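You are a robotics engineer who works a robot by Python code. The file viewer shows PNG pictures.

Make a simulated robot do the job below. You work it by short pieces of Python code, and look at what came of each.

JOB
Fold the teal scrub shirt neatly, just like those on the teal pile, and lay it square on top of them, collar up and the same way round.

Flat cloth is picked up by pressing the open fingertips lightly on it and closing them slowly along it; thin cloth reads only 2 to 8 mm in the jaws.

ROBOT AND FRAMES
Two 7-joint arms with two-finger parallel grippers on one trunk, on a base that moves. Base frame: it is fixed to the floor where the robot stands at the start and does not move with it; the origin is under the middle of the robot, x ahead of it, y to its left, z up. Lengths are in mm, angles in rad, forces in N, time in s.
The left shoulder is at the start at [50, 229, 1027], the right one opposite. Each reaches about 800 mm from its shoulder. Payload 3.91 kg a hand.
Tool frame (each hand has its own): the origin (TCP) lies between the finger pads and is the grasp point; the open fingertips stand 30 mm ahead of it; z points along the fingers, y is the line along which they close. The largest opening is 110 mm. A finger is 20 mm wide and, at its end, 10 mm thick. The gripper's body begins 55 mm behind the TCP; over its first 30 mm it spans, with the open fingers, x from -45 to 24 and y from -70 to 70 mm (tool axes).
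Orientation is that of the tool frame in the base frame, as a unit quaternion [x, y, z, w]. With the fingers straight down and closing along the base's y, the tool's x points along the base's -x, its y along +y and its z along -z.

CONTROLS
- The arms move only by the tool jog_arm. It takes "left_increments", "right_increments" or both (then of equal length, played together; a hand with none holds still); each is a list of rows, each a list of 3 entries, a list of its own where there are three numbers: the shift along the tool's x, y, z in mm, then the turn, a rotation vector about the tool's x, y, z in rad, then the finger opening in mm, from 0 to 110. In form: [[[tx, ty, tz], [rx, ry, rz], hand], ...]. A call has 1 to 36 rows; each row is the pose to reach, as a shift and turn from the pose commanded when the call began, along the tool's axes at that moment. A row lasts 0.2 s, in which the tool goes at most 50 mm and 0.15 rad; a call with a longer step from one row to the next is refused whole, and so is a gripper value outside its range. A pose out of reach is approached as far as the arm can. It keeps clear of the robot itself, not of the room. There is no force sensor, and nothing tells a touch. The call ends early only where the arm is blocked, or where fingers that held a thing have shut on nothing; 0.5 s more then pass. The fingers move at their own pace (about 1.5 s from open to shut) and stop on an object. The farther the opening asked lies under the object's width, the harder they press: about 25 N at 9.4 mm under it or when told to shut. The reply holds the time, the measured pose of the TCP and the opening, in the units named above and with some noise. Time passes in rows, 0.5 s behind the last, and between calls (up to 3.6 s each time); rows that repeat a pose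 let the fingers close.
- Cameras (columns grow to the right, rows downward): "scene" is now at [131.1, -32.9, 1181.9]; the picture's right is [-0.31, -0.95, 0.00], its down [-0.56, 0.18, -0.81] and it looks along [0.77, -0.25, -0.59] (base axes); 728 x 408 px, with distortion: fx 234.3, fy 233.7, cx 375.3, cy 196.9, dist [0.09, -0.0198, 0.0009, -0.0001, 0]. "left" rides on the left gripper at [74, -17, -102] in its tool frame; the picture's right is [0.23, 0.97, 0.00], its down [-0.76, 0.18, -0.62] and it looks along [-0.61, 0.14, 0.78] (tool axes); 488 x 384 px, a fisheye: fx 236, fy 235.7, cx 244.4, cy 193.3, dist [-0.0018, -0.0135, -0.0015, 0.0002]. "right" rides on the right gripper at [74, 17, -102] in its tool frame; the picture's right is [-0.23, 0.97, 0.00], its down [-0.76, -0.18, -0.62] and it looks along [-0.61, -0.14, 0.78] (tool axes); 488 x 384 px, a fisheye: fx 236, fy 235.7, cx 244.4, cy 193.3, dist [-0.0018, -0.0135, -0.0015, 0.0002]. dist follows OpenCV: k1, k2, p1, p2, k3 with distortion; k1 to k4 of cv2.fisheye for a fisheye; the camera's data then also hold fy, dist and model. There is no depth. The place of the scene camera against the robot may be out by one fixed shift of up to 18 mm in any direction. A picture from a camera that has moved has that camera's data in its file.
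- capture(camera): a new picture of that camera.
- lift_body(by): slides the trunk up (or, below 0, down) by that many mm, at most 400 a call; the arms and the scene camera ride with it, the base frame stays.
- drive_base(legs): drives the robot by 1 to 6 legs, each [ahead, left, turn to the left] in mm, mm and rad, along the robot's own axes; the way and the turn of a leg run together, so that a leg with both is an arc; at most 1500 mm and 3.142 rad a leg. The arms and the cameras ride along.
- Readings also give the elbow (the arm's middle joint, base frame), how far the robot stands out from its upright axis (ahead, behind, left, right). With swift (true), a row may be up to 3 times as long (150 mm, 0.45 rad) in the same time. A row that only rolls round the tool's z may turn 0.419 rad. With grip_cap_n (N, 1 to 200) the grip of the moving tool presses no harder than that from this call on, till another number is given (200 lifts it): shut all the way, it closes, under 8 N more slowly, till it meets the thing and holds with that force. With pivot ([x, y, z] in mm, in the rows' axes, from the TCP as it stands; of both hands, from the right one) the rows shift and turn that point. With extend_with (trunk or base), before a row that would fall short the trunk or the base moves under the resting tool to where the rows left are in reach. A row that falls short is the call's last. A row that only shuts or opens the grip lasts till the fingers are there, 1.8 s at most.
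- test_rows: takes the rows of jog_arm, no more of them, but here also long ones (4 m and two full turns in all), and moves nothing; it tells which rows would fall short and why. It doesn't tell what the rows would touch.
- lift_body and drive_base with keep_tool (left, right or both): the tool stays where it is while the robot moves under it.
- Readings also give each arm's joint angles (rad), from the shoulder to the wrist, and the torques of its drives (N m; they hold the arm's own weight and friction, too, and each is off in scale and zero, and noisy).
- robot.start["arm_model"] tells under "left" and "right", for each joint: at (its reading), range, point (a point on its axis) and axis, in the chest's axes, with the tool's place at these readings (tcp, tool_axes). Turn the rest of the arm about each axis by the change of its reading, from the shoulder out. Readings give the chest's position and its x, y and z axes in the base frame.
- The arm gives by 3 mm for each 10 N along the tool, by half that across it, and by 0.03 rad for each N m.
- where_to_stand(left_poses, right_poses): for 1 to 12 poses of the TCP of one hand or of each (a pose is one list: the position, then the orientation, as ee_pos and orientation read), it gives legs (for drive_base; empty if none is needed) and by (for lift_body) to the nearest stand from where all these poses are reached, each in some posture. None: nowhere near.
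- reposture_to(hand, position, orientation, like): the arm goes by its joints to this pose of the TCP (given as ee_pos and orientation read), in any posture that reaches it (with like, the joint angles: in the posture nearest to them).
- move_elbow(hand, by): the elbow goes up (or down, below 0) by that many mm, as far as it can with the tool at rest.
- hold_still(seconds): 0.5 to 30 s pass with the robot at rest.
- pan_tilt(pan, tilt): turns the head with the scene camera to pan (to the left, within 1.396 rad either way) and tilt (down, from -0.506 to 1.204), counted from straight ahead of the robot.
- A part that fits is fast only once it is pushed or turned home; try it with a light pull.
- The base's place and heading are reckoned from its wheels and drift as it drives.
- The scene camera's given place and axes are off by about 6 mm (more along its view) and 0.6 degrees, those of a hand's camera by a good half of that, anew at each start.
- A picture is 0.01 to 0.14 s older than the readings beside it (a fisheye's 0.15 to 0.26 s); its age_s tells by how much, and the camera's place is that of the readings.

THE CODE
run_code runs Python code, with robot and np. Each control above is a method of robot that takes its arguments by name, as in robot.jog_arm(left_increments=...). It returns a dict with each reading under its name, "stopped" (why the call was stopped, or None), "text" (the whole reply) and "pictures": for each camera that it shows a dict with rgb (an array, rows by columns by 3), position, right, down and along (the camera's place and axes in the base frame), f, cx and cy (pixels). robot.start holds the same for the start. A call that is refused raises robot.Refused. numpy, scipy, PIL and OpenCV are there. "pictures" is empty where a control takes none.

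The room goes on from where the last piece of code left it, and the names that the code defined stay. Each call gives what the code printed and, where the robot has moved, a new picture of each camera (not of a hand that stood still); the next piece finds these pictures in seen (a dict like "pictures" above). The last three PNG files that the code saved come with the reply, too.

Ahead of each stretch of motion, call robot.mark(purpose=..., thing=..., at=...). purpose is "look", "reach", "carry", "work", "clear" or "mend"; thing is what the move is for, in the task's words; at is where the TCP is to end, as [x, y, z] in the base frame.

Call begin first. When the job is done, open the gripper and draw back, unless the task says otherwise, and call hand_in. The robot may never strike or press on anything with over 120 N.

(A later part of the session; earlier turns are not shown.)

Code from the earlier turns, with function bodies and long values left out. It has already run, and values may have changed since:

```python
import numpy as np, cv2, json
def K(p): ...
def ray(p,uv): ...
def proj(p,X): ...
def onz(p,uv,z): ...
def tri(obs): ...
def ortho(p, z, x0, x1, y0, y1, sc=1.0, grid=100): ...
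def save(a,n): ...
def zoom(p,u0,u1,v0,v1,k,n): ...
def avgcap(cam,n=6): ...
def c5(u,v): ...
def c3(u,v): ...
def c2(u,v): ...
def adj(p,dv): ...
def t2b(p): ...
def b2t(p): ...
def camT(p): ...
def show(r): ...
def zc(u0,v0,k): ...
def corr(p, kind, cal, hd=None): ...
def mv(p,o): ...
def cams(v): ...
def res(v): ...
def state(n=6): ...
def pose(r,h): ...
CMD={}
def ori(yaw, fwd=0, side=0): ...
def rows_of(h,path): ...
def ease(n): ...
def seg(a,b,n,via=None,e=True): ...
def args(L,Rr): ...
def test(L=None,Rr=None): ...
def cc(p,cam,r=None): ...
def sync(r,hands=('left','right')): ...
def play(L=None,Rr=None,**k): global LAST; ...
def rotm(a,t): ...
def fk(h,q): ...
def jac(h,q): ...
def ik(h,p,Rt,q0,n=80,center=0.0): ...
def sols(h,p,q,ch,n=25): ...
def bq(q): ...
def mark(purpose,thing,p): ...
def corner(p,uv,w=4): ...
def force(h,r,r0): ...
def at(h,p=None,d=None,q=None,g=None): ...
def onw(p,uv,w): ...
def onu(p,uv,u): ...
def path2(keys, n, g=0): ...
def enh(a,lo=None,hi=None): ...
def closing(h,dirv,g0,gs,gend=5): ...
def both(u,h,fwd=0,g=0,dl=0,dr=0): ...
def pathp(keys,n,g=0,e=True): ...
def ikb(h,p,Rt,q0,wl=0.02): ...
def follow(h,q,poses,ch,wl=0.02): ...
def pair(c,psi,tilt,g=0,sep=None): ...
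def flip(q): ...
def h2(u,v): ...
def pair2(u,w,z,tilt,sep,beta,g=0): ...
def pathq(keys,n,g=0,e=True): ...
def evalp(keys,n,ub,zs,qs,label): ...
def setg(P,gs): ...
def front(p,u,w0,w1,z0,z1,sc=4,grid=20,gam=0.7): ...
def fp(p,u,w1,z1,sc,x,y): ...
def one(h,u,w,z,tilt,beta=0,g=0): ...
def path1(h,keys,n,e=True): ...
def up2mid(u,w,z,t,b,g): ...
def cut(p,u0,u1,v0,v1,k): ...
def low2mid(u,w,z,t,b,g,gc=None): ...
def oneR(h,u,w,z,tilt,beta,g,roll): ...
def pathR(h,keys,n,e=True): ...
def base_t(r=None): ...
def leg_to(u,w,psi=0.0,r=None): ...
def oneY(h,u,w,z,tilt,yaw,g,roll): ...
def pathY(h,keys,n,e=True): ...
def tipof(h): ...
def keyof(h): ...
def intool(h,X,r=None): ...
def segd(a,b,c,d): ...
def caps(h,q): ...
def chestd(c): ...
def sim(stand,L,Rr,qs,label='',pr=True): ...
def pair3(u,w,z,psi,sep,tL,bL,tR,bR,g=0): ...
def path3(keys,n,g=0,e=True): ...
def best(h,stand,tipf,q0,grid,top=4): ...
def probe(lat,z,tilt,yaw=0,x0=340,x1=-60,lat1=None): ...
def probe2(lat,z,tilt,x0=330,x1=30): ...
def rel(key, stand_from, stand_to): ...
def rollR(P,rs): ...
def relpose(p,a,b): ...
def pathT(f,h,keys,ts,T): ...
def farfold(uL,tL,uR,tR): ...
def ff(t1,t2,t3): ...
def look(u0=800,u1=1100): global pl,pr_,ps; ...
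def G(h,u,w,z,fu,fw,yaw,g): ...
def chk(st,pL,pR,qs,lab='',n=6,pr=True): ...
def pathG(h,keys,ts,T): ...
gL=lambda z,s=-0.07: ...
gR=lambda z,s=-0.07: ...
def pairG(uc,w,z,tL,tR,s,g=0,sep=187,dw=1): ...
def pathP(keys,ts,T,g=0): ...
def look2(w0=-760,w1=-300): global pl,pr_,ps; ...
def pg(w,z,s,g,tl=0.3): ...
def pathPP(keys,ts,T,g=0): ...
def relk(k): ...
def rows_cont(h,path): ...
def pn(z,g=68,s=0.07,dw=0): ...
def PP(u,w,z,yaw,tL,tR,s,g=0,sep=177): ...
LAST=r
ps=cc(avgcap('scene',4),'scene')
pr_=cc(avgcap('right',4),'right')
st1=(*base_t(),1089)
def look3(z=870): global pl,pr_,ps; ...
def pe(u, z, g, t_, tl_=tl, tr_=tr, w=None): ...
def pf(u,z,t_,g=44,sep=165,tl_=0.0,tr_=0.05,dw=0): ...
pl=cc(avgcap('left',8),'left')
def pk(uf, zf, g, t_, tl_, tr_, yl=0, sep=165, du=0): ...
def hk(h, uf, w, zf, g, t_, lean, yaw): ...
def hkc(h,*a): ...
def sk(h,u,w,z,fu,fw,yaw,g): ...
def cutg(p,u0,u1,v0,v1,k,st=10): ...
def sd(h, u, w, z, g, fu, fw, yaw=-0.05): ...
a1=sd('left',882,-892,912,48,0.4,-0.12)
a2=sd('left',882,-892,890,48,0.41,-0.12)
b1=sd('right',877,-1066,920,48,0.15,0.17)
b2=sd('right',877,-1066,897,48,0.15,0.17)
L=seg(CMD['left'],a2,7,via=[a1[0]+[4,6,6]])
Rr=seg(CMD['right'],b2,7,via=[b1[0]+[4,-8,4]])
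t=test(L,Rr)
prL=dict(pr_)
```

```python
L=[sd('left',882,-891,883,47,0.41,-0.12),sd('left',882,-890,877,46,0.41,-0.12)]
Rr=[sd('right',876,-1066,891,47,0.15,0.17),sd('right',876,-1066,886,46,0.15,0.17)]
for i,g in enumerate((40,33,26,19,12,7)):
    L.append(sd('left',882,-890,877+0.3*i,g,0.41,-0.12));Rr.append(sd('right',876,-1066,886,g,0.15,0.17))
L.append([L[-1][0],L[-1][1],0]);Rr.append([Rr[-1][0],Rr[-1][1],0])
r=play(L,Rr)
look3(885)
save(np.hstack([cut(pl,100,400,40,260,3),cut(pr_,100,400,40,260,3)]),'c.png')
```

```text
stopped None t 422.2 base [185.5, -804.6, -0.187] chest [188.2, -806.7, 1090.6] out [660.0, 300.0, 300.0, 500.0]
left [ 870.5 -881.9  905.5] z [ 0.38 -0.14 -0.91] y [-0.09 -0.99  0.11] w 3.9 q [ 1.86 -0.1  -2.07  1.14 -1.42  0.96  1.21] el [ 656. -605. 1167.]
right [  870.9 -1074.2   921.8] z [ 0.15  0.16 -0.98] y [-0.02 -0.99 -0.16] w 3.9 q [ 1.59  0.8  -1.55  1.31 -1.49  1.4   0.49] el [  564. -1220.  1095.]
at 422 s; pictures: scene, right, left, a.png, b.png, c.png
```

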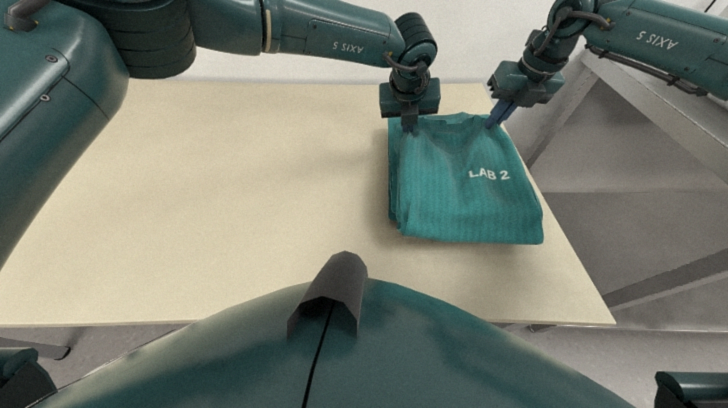

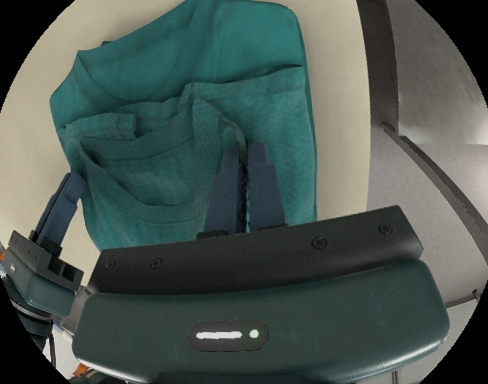

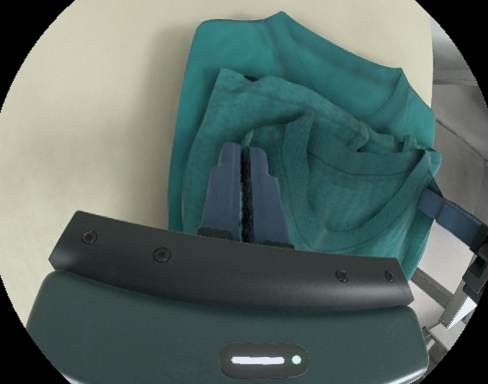

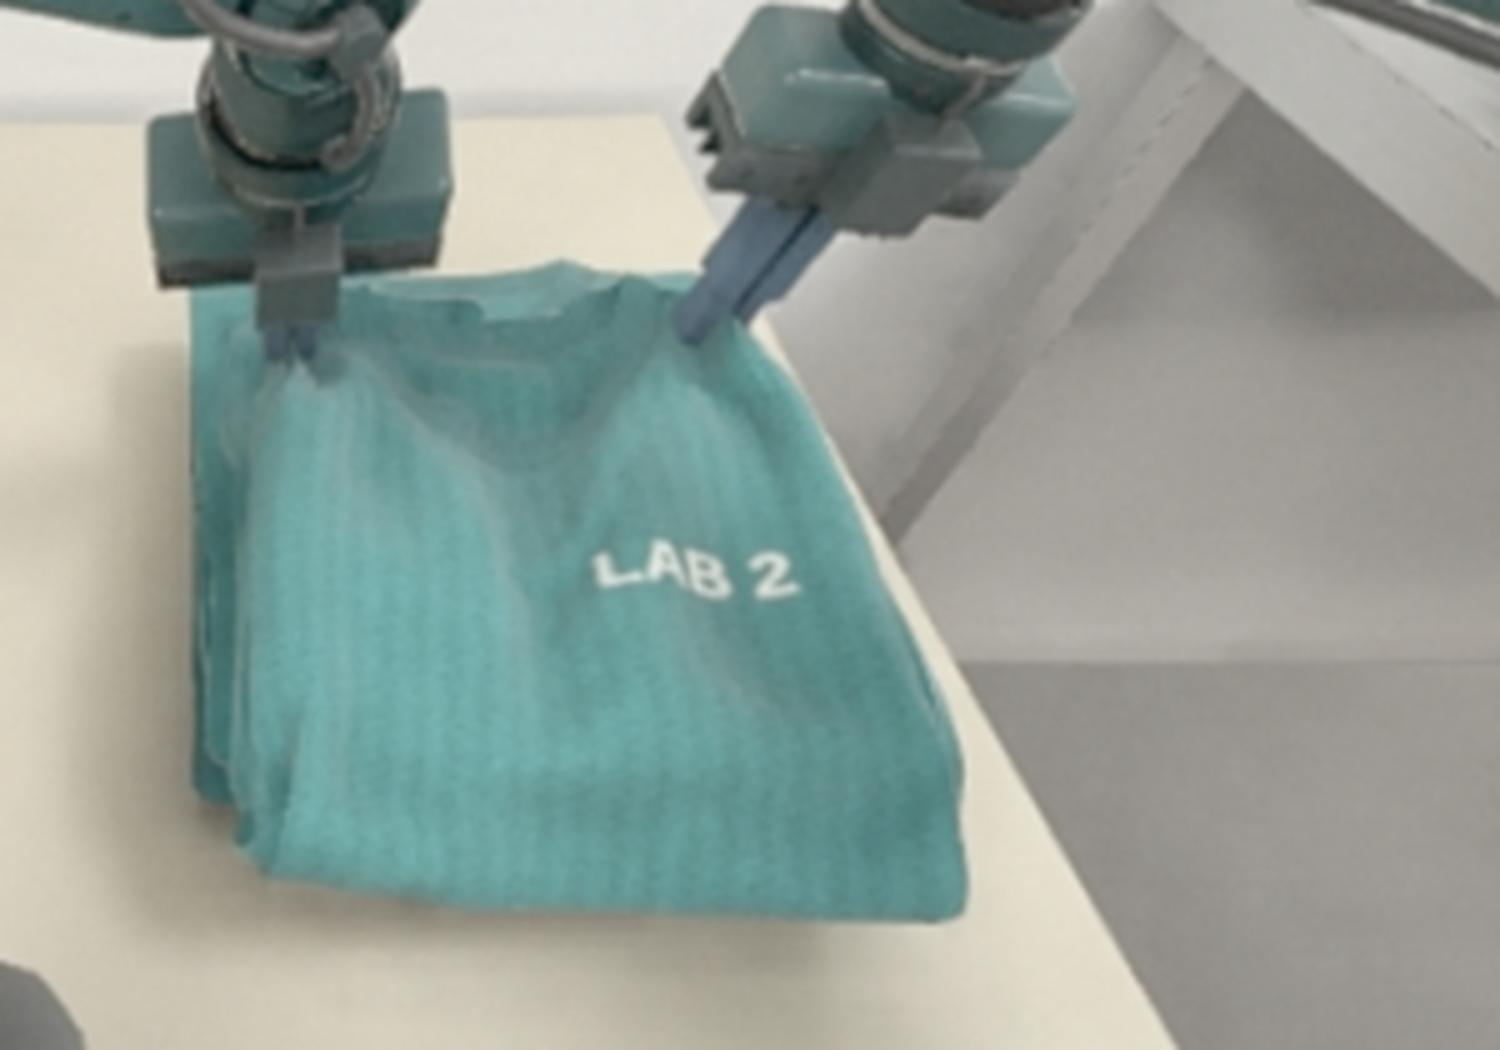

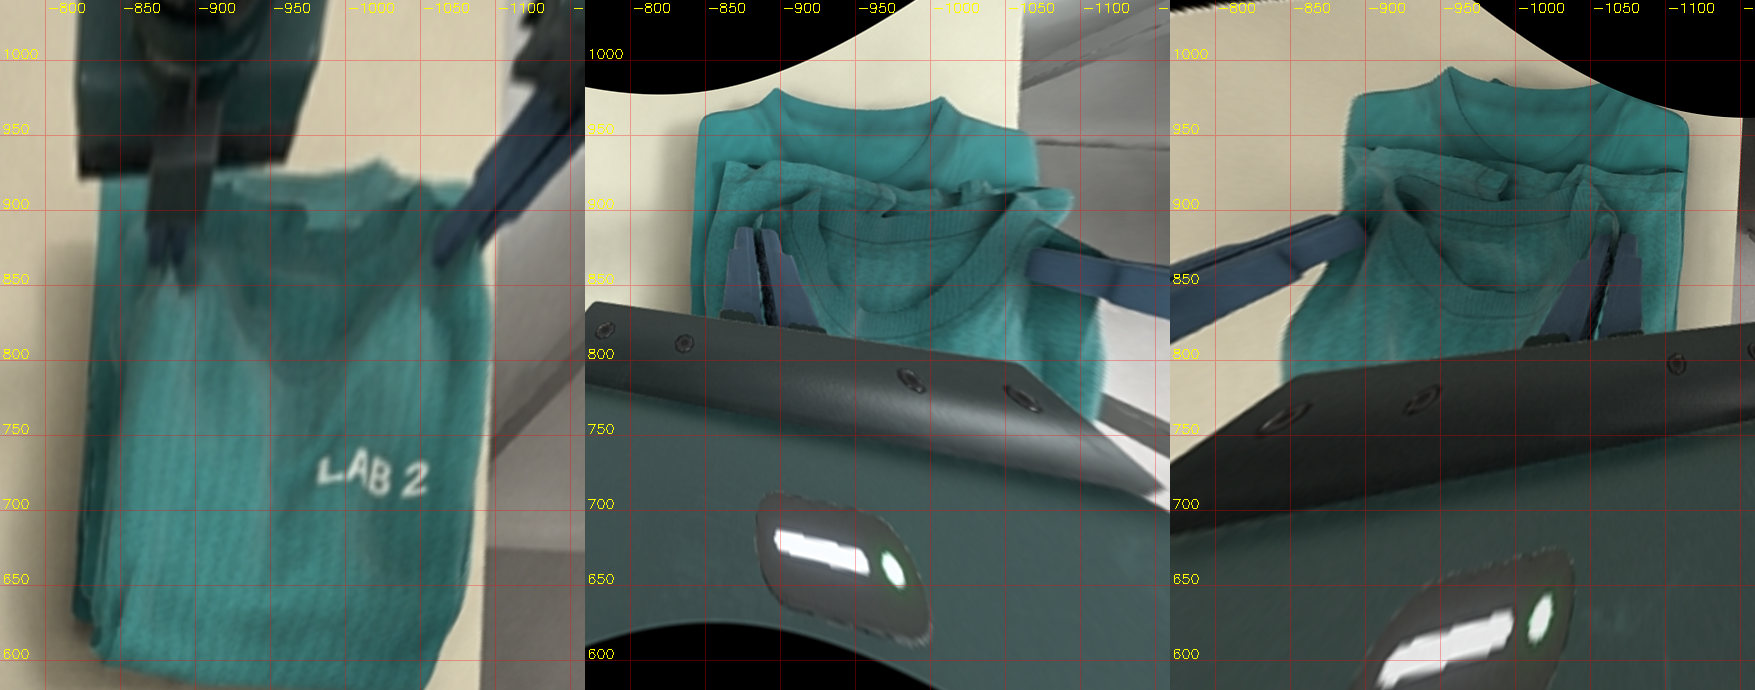

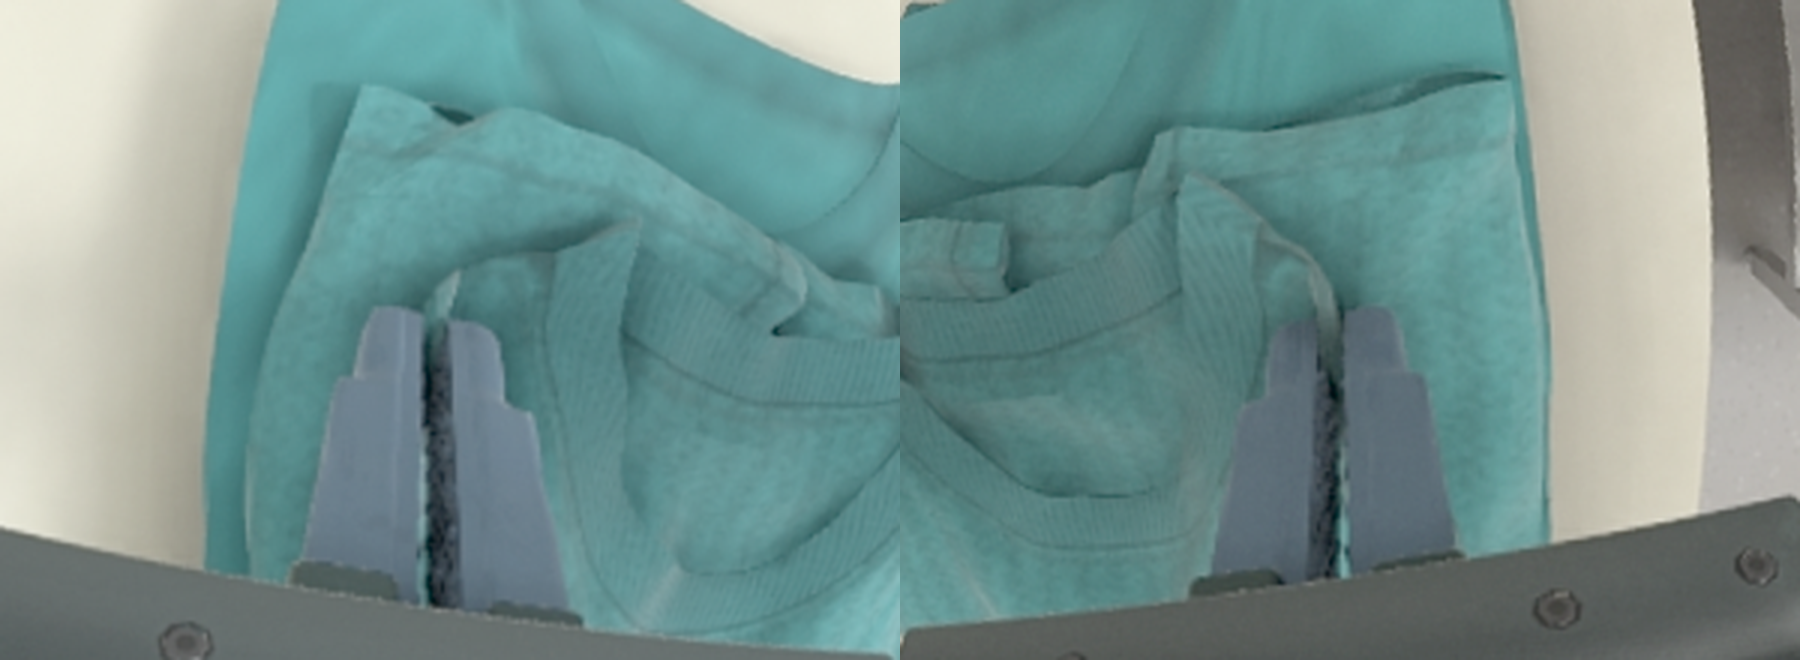

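```python
def sdc(h,u,w,z,fu,fw):
    p=sd(h,u,w,z,7,fu,fw);p[2]=0;return p
kL=[(882,-890,878.5,0.41,-0.12),(887,-887,898,0.41,-0.14),(915,-883,910,0.43,-0.2),(950,-883,906,0.46,-0.24),(970,-883,893,0.48,-0.26)]
kR=[(876,-1066,886,0.15,0.17),(881,-1069,902,0.15,0.18),(909,-1077,911,0.18,0.22),(944,-1080,907,0.21,0.25),(964,-1081,894,0.23,0.27)]
tb=[0,0.2,0.48,0.78,1];T=ease(13)
L=pathT(sdc,'left',kL,tb,T);Rr=pathT(sdc,'right',kR,tb,T)
qs={h:LAST[h+'_joint angles'] for h in('left','right')};o=sim(st1,L,Rr,qs);t=test(L,Rr)
if 'every row' in t['text']:
    mark('mend','teal scrub shirt',L[-1][0])
    r=play(L,Rr)
    look3(875)
    save(np.hstack([cut(pl,100,460,20,260,2),cut(pr_,30,390,20,260,2)]),'c.png')
```

```text
err 0 mg (np.float64(0.31), 'l', 2, 12) q4min 0.66 arms 47 chest 175 zmin 929 [1.6, -0.1, -1.6, 0.7, -1.7, 1.0, 0.8] [1.6, 0.5, -1.6, 0.7, -1.3, 1.3, 0.1]
every row is in reach
stopped None t 425.3 base [185.5, -804.6, -0.187] chest [188.1, -806.6, 1090.6] out [740.0, 300.0, 300.0, 430.0]
left [ 957.2 -871.3  918.2] z [ 0.43 -0.28 -0.86] y [-0.17 -0.96  0.22] w 3.8 q [ 1.7  -0.12 -1.96  0.75 -1.36  0.89  0.8 ] el [ 663. -610. 1124.]
right [  956.9 -1092.1   927.9] z [ 0.23  0.25 -0.94] y [ 0.01 -0.97 -0.26] w 3.9 q [ 1.56  0.54 -1.47  0.7  -1.42  1.37  0.12] el [  613. -1155.  1091.]
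at 425 s; pictures: scene, right, left, a.png, b.png, c.png
```

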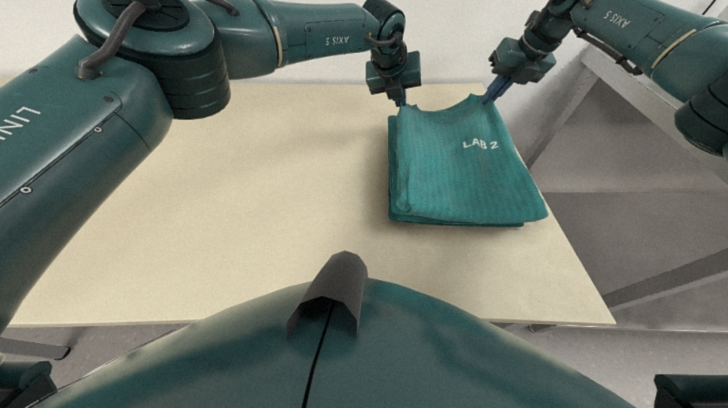

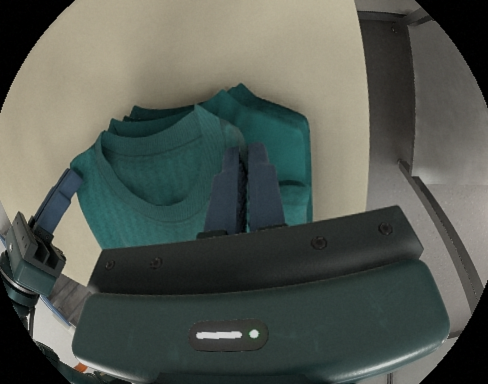

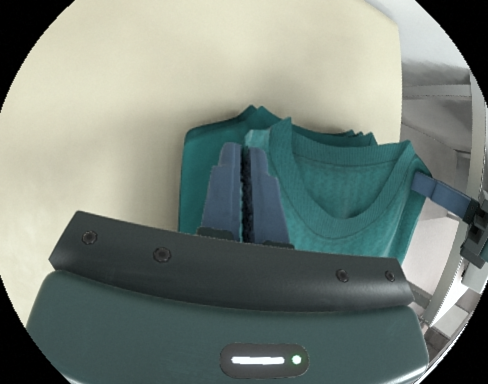

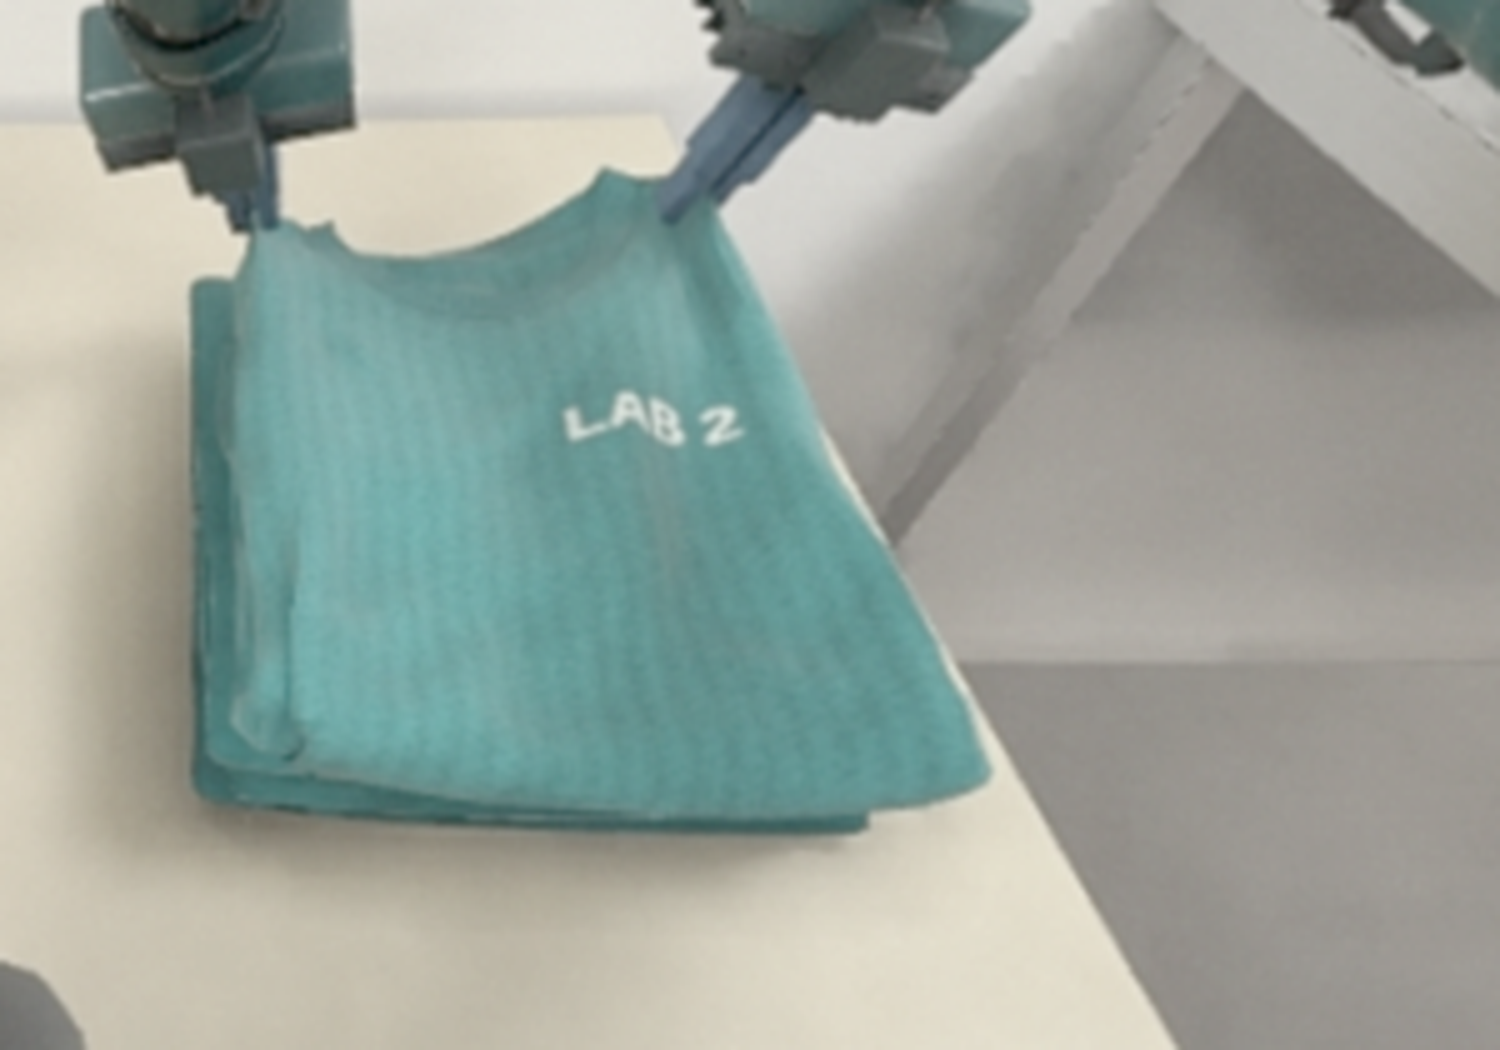

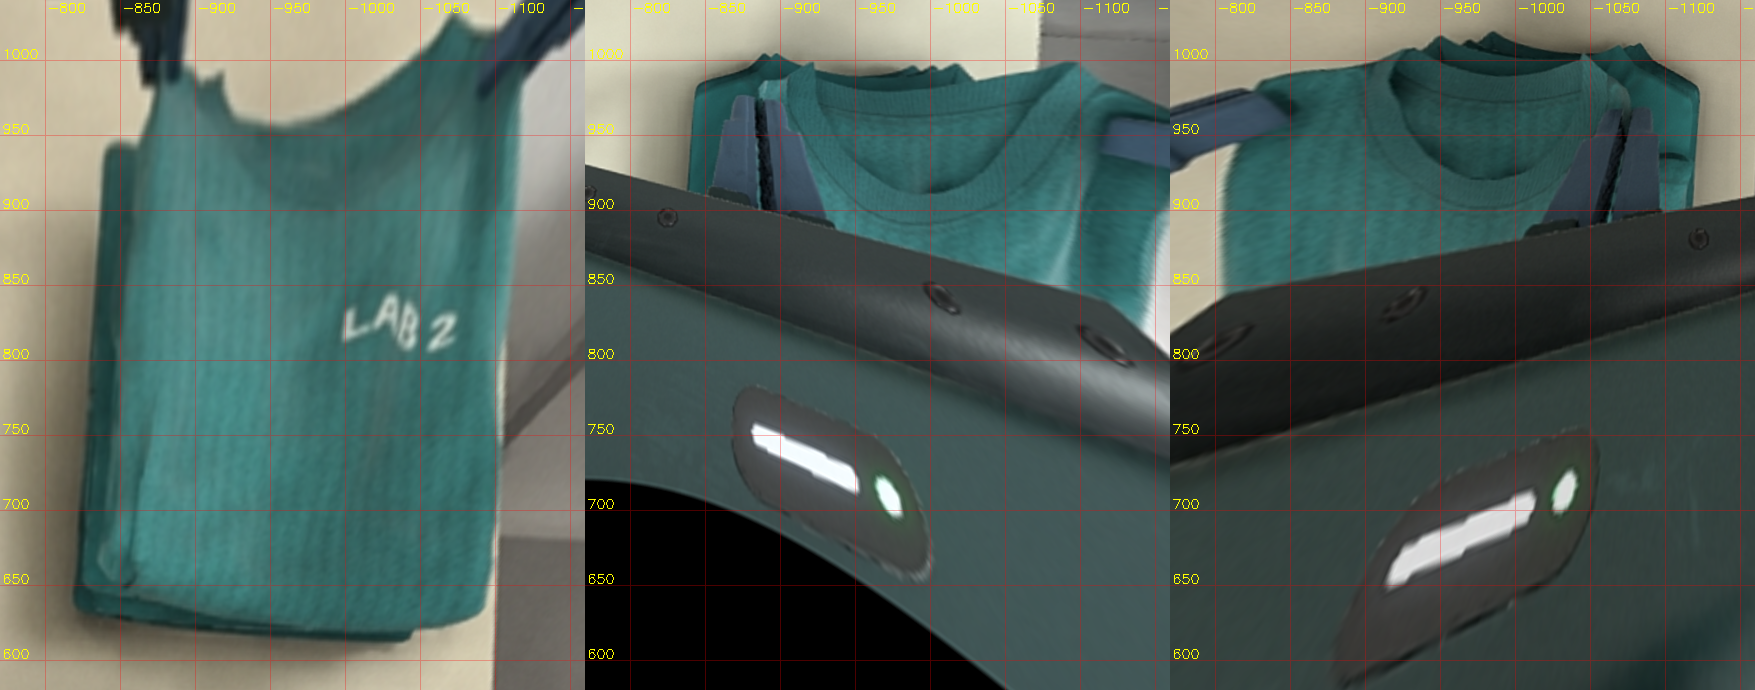

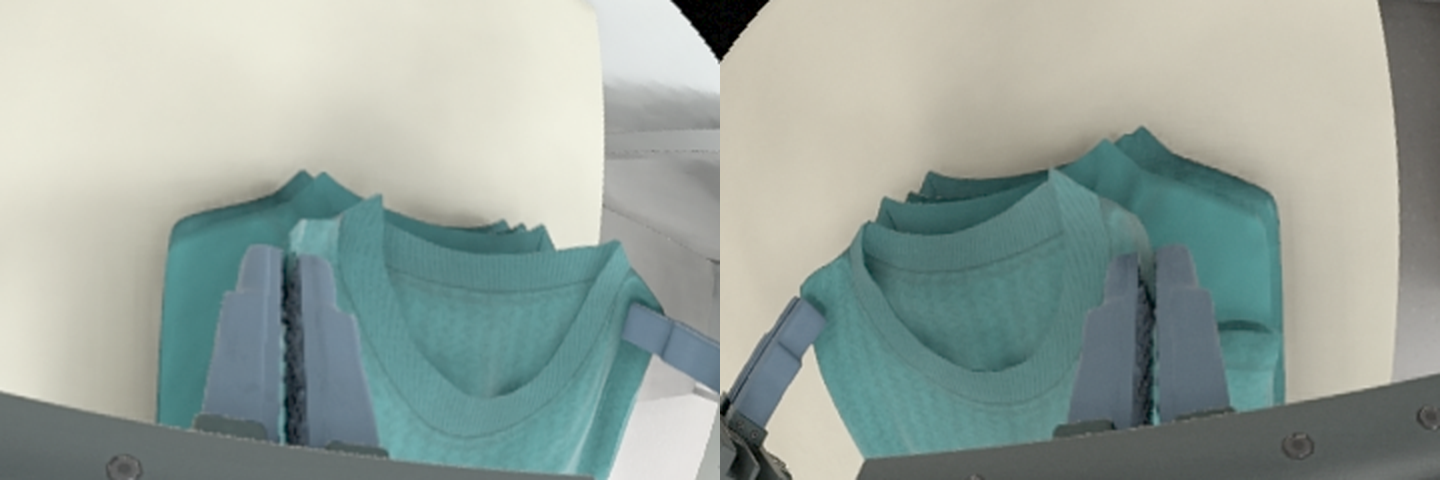

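```python
kL=[kL[-1],(975,-881,889,0.48,-0.25),(976,-880,878,0.48,-0.22),(975,-880,869,0.48,-0.19)]
kR=[kR[-1],(970,-1082,890,0.23,0.26),(971,-1082,880,0.22,0.22),(970,-1082,871,0.21,0.19)]
tb=[0,0.35,0.7,1];T=ease(6)
L=pathT(sdc,'left',kL,tb,T);Rr=pathT(sdc,'right',kR,tb,T)
for g in (10,18,28,38,46):
    L.append(sd('left',975,-880,869,g,0.48,-0.17));Rr.append(sd('right',970,-1082,871,g,0.21,0.17))
t=test(L,Rr)
if 'every row' in t['text']:
    mark('mend','teal scrub shirt',L[-1][0])
    r=play(L,Rr)
    look3(868)
    save(np.hstack([cut(pl,100,460,20,260,2),cut(pr_,30,390,20,260,2)]),'c.png')
```

```text
every row is in reach
stopped None t 427.9 base [185.5, -804.6, -0.187] chest [188.2, -806.7, 1090.6] out [750.0, 300.0, 300.0, 410.0]
left [ 964.7 -851.5  891.7] z [ 0.44 -0.19 -0.88] y [-0.12 -0.98  0.15] w 45.8 q [ 1.67 -0.13 -2.01  0.71 -1.4   0.91  0.83] el [ 664. -615. 1113.]
right [  962.5 -1110.1   903.1] z [ 0.21  0.16 -0.96] y [-0.02 -0.99 -0.17] w 45.8 q [ 1.55  0.48 -1.51  0.59 -1.48  1.36  0.08] el [  622. -1140.  1085.]
at 428 s; pictures: scene, right, left, a.png, b.png, c.png
```

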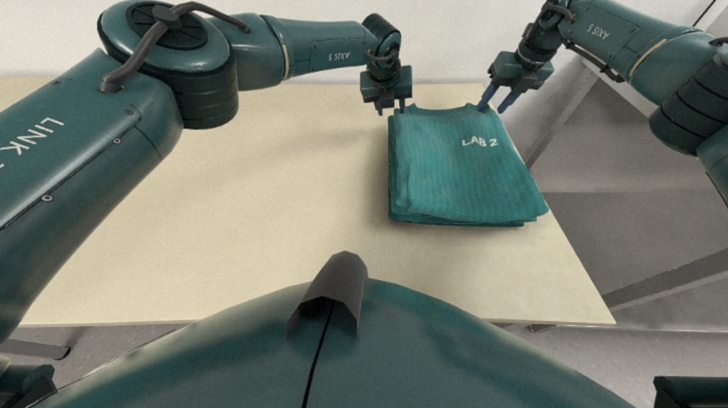

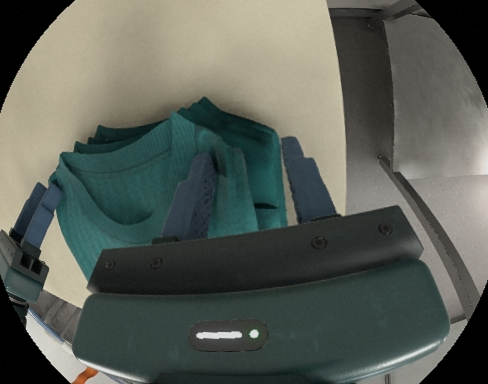

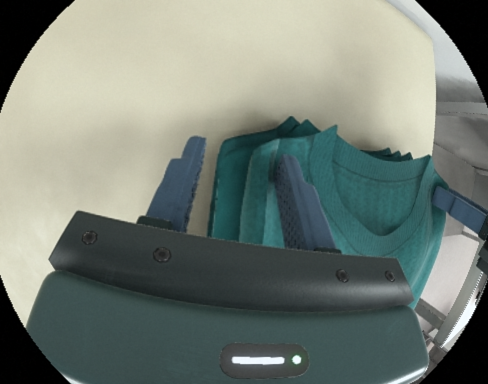

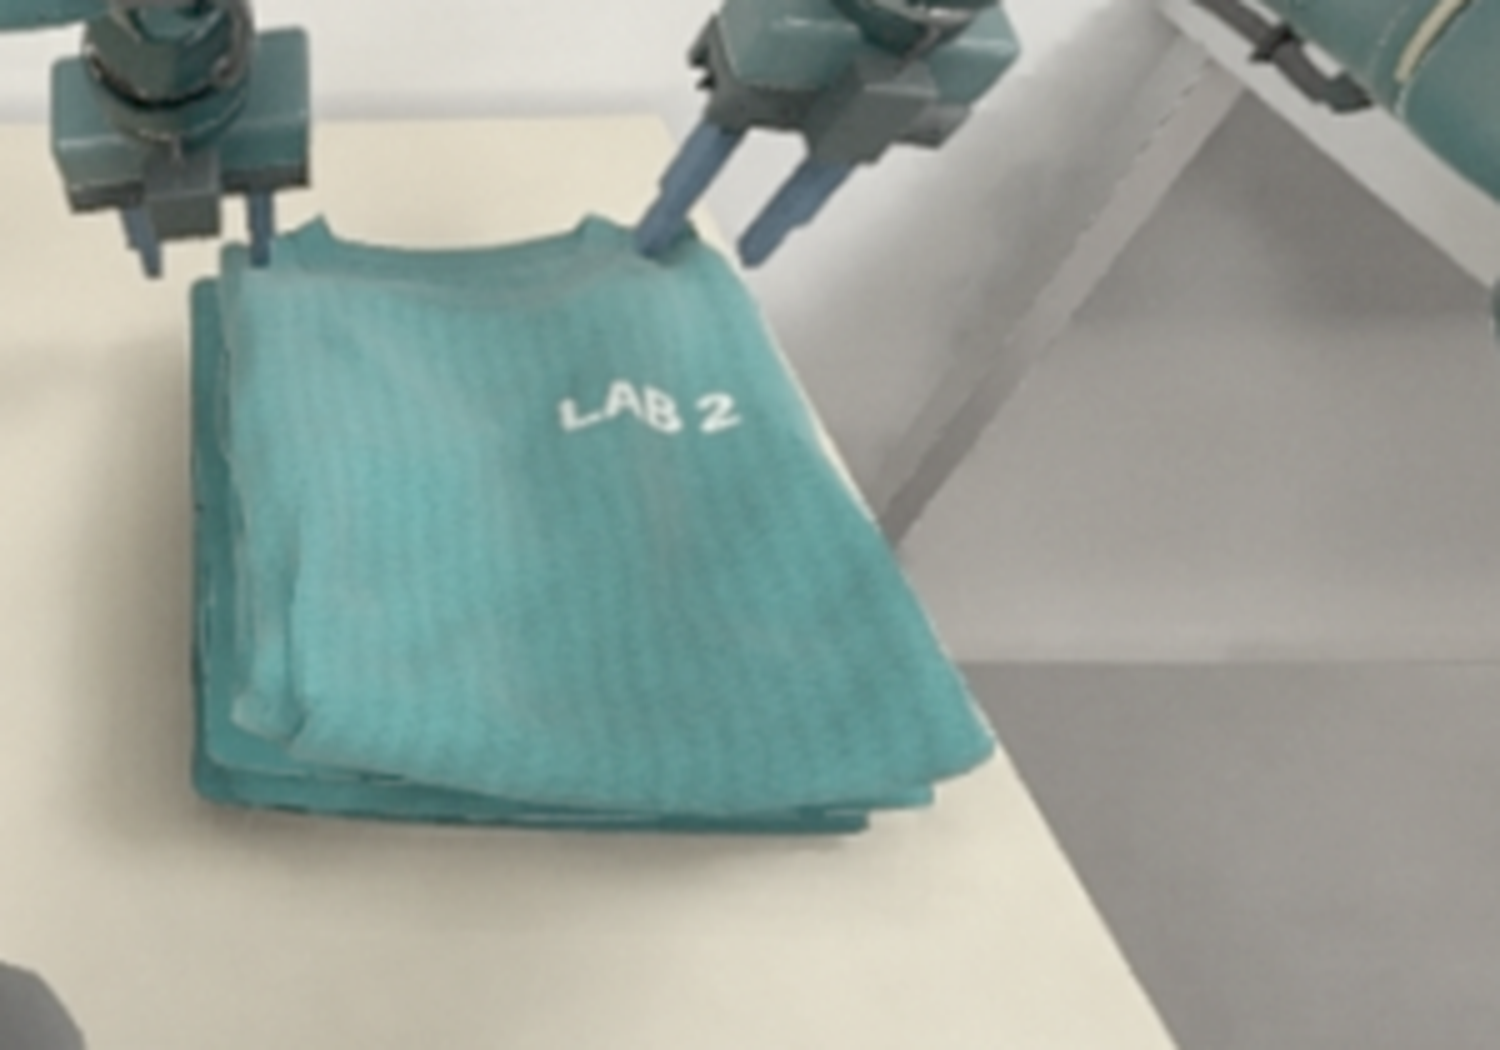

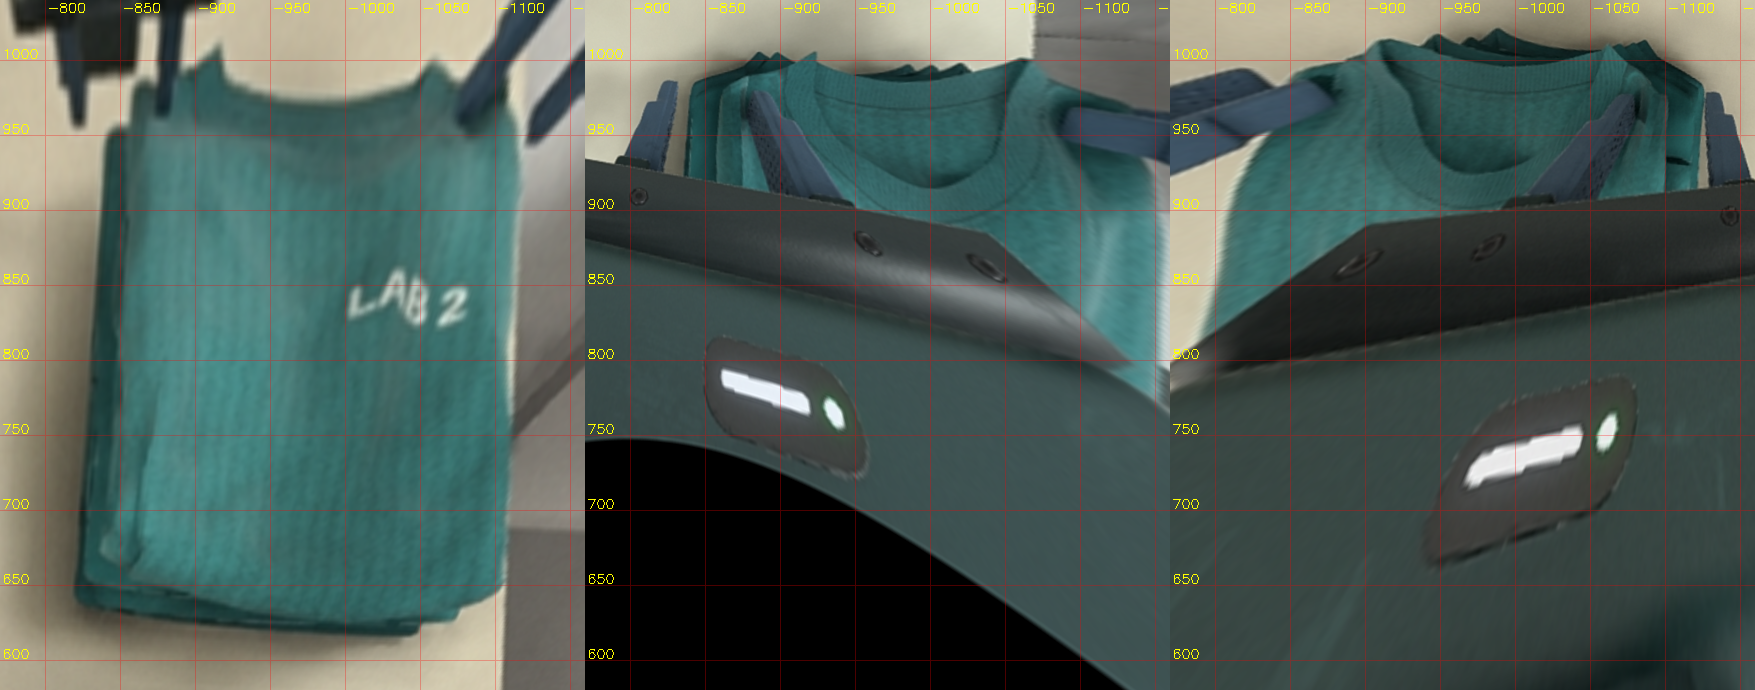

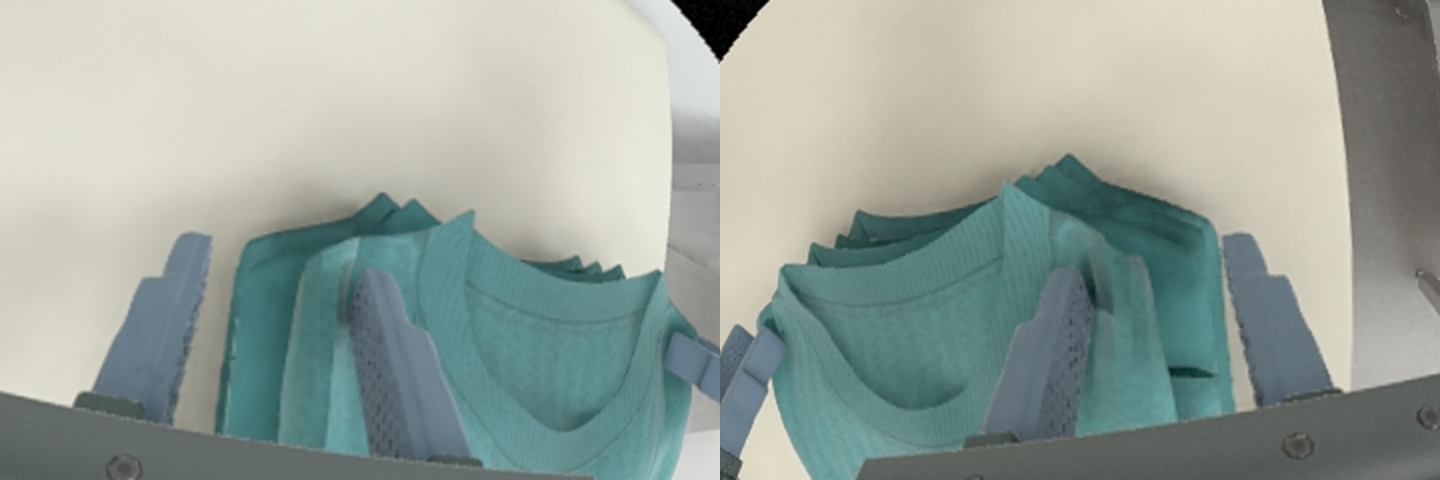

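```python
kL=[(975,-880,869,46,0.48,-0.17),(974,-879,890,46,0.48,-0.17),(962,-868,930,50,0.46,-0.19),(900,-822,975,56,0.4,-0.25),(830,-790,985,60,0.34,-0.3)]
kR=[(970,-1082,871,46,0.21,0.17),(969,-1083,893,46,0.22,0.17),(958,-1093,935,50,0.23,0.19),(895,-1120,978,56,0.26,0.25),(825,-1135,985,60,0.28,0.3)]
tb=[0,0.14,0.36,0.7,1];T=ease(11)
L=pathT(sd,'left',kL,tb,T);Rr=pathT(sd,'right',kR,tb,T)
qs={h:LAST[h+'_joint angles'] for h in('left','right')};o=sim(st1,L,Rr,qs);t=test(L,Rr)
if 'every row' in t['text']:
    mark('clear','teal scrub shirt',L[-1][0])
    r=play(L,Rr)
    look3(875)
    save(np.hstack([cut(pl,100,460,0,280,3),cut(pr_,30,390,0,280,3)]),'c.png')
```

```text
err 0 mg (np.float64(0.29), 'l', 2, 0) q4min 0.55 arms 113 chest 173 zmin 916 [1.8, 0.5, -1.6, 1.6, -1.6, 1.2, 1.1] [1.8, 1.1, -1.6, 1.4, -1.3, 1.4, 0.3]
every row is in reach
stopped None t 430.6 base [185.5, -804.6, -0.187] chest [188.1, -806.8, 1089.2] out [600.0, 300.0, 420.0, 560.0]
left [ 825.1 -751.5 1003.7] z [ 0.3  -0.31 -0.9 ] y [-0.15 -0.95  0.28] w 58.2 q [ 2.07  0.46 -1.96  1.66 -1.31  0.97  1.08] el [ 621. -434. 1219.]
right [  817.8 -1172.4  1011.2] z [ 0.28  0.28 -0.92] y [ 0.03 -0.96 -0.28] w 59.7 q [ 1.7   1.14 -1.45  1.43 -1.35  1.47  0.28] el [  479. -1280.  1112.]
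at 431 s; pictures: scene, right, left, a.png, b.png
```

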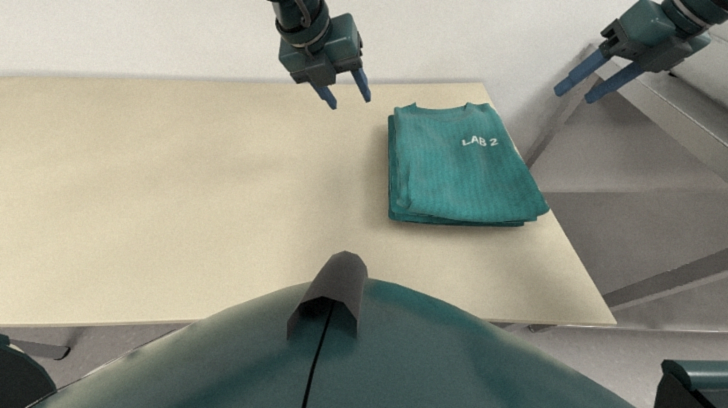

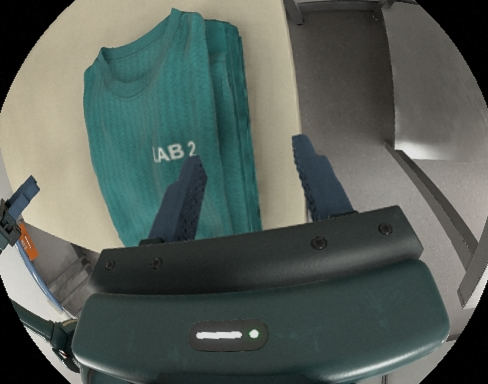

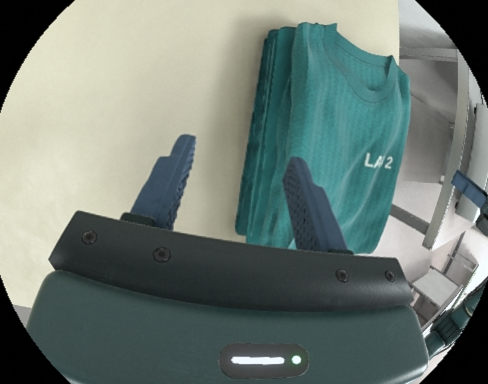

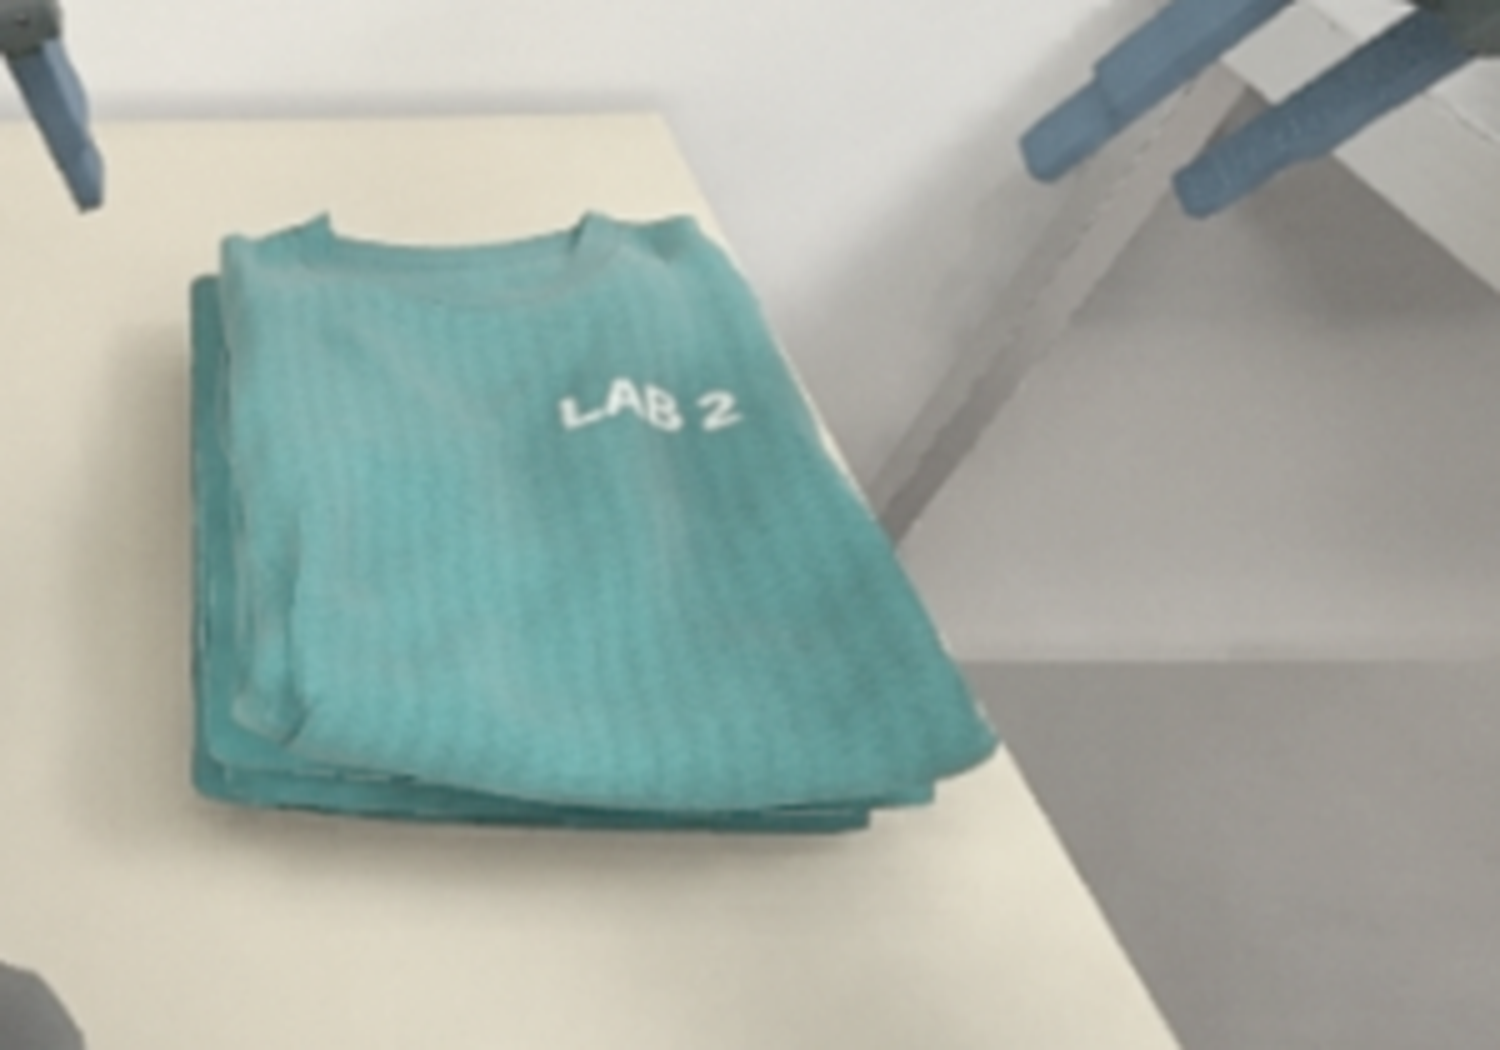

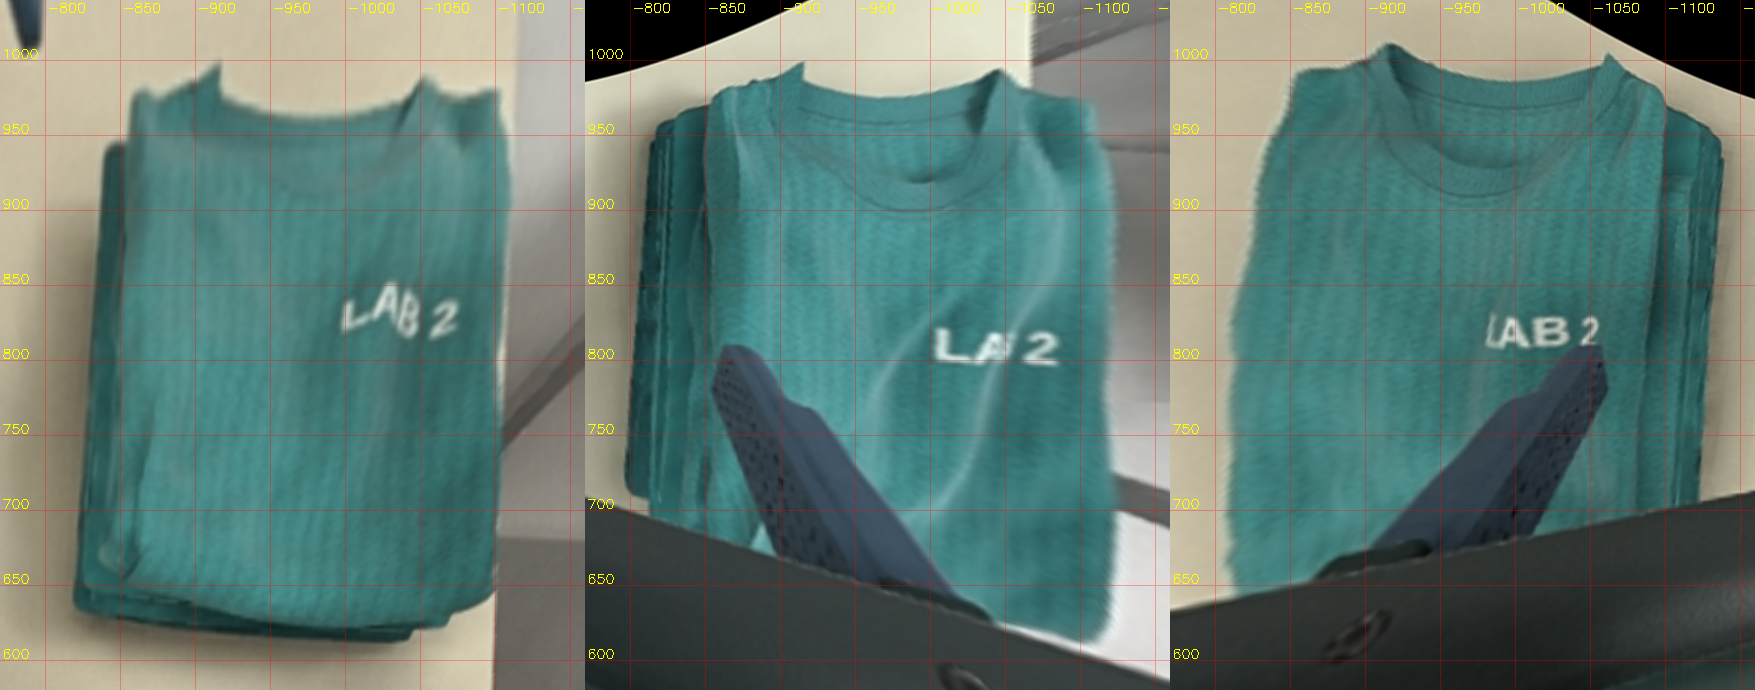

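```python
prL=dict(pr_);prL['position']=pr_['position']-np.array([0,0,7.3])
save(cutg(pl,220,440,10,270,5),'a.png');save(cutg(pr_,70,290,0,260,5),'b.png');save(cutg(ps,375,565,90,240,7),'c.png')
```

```text
at 431 s; pictures: a.png, b.png, c.png
```

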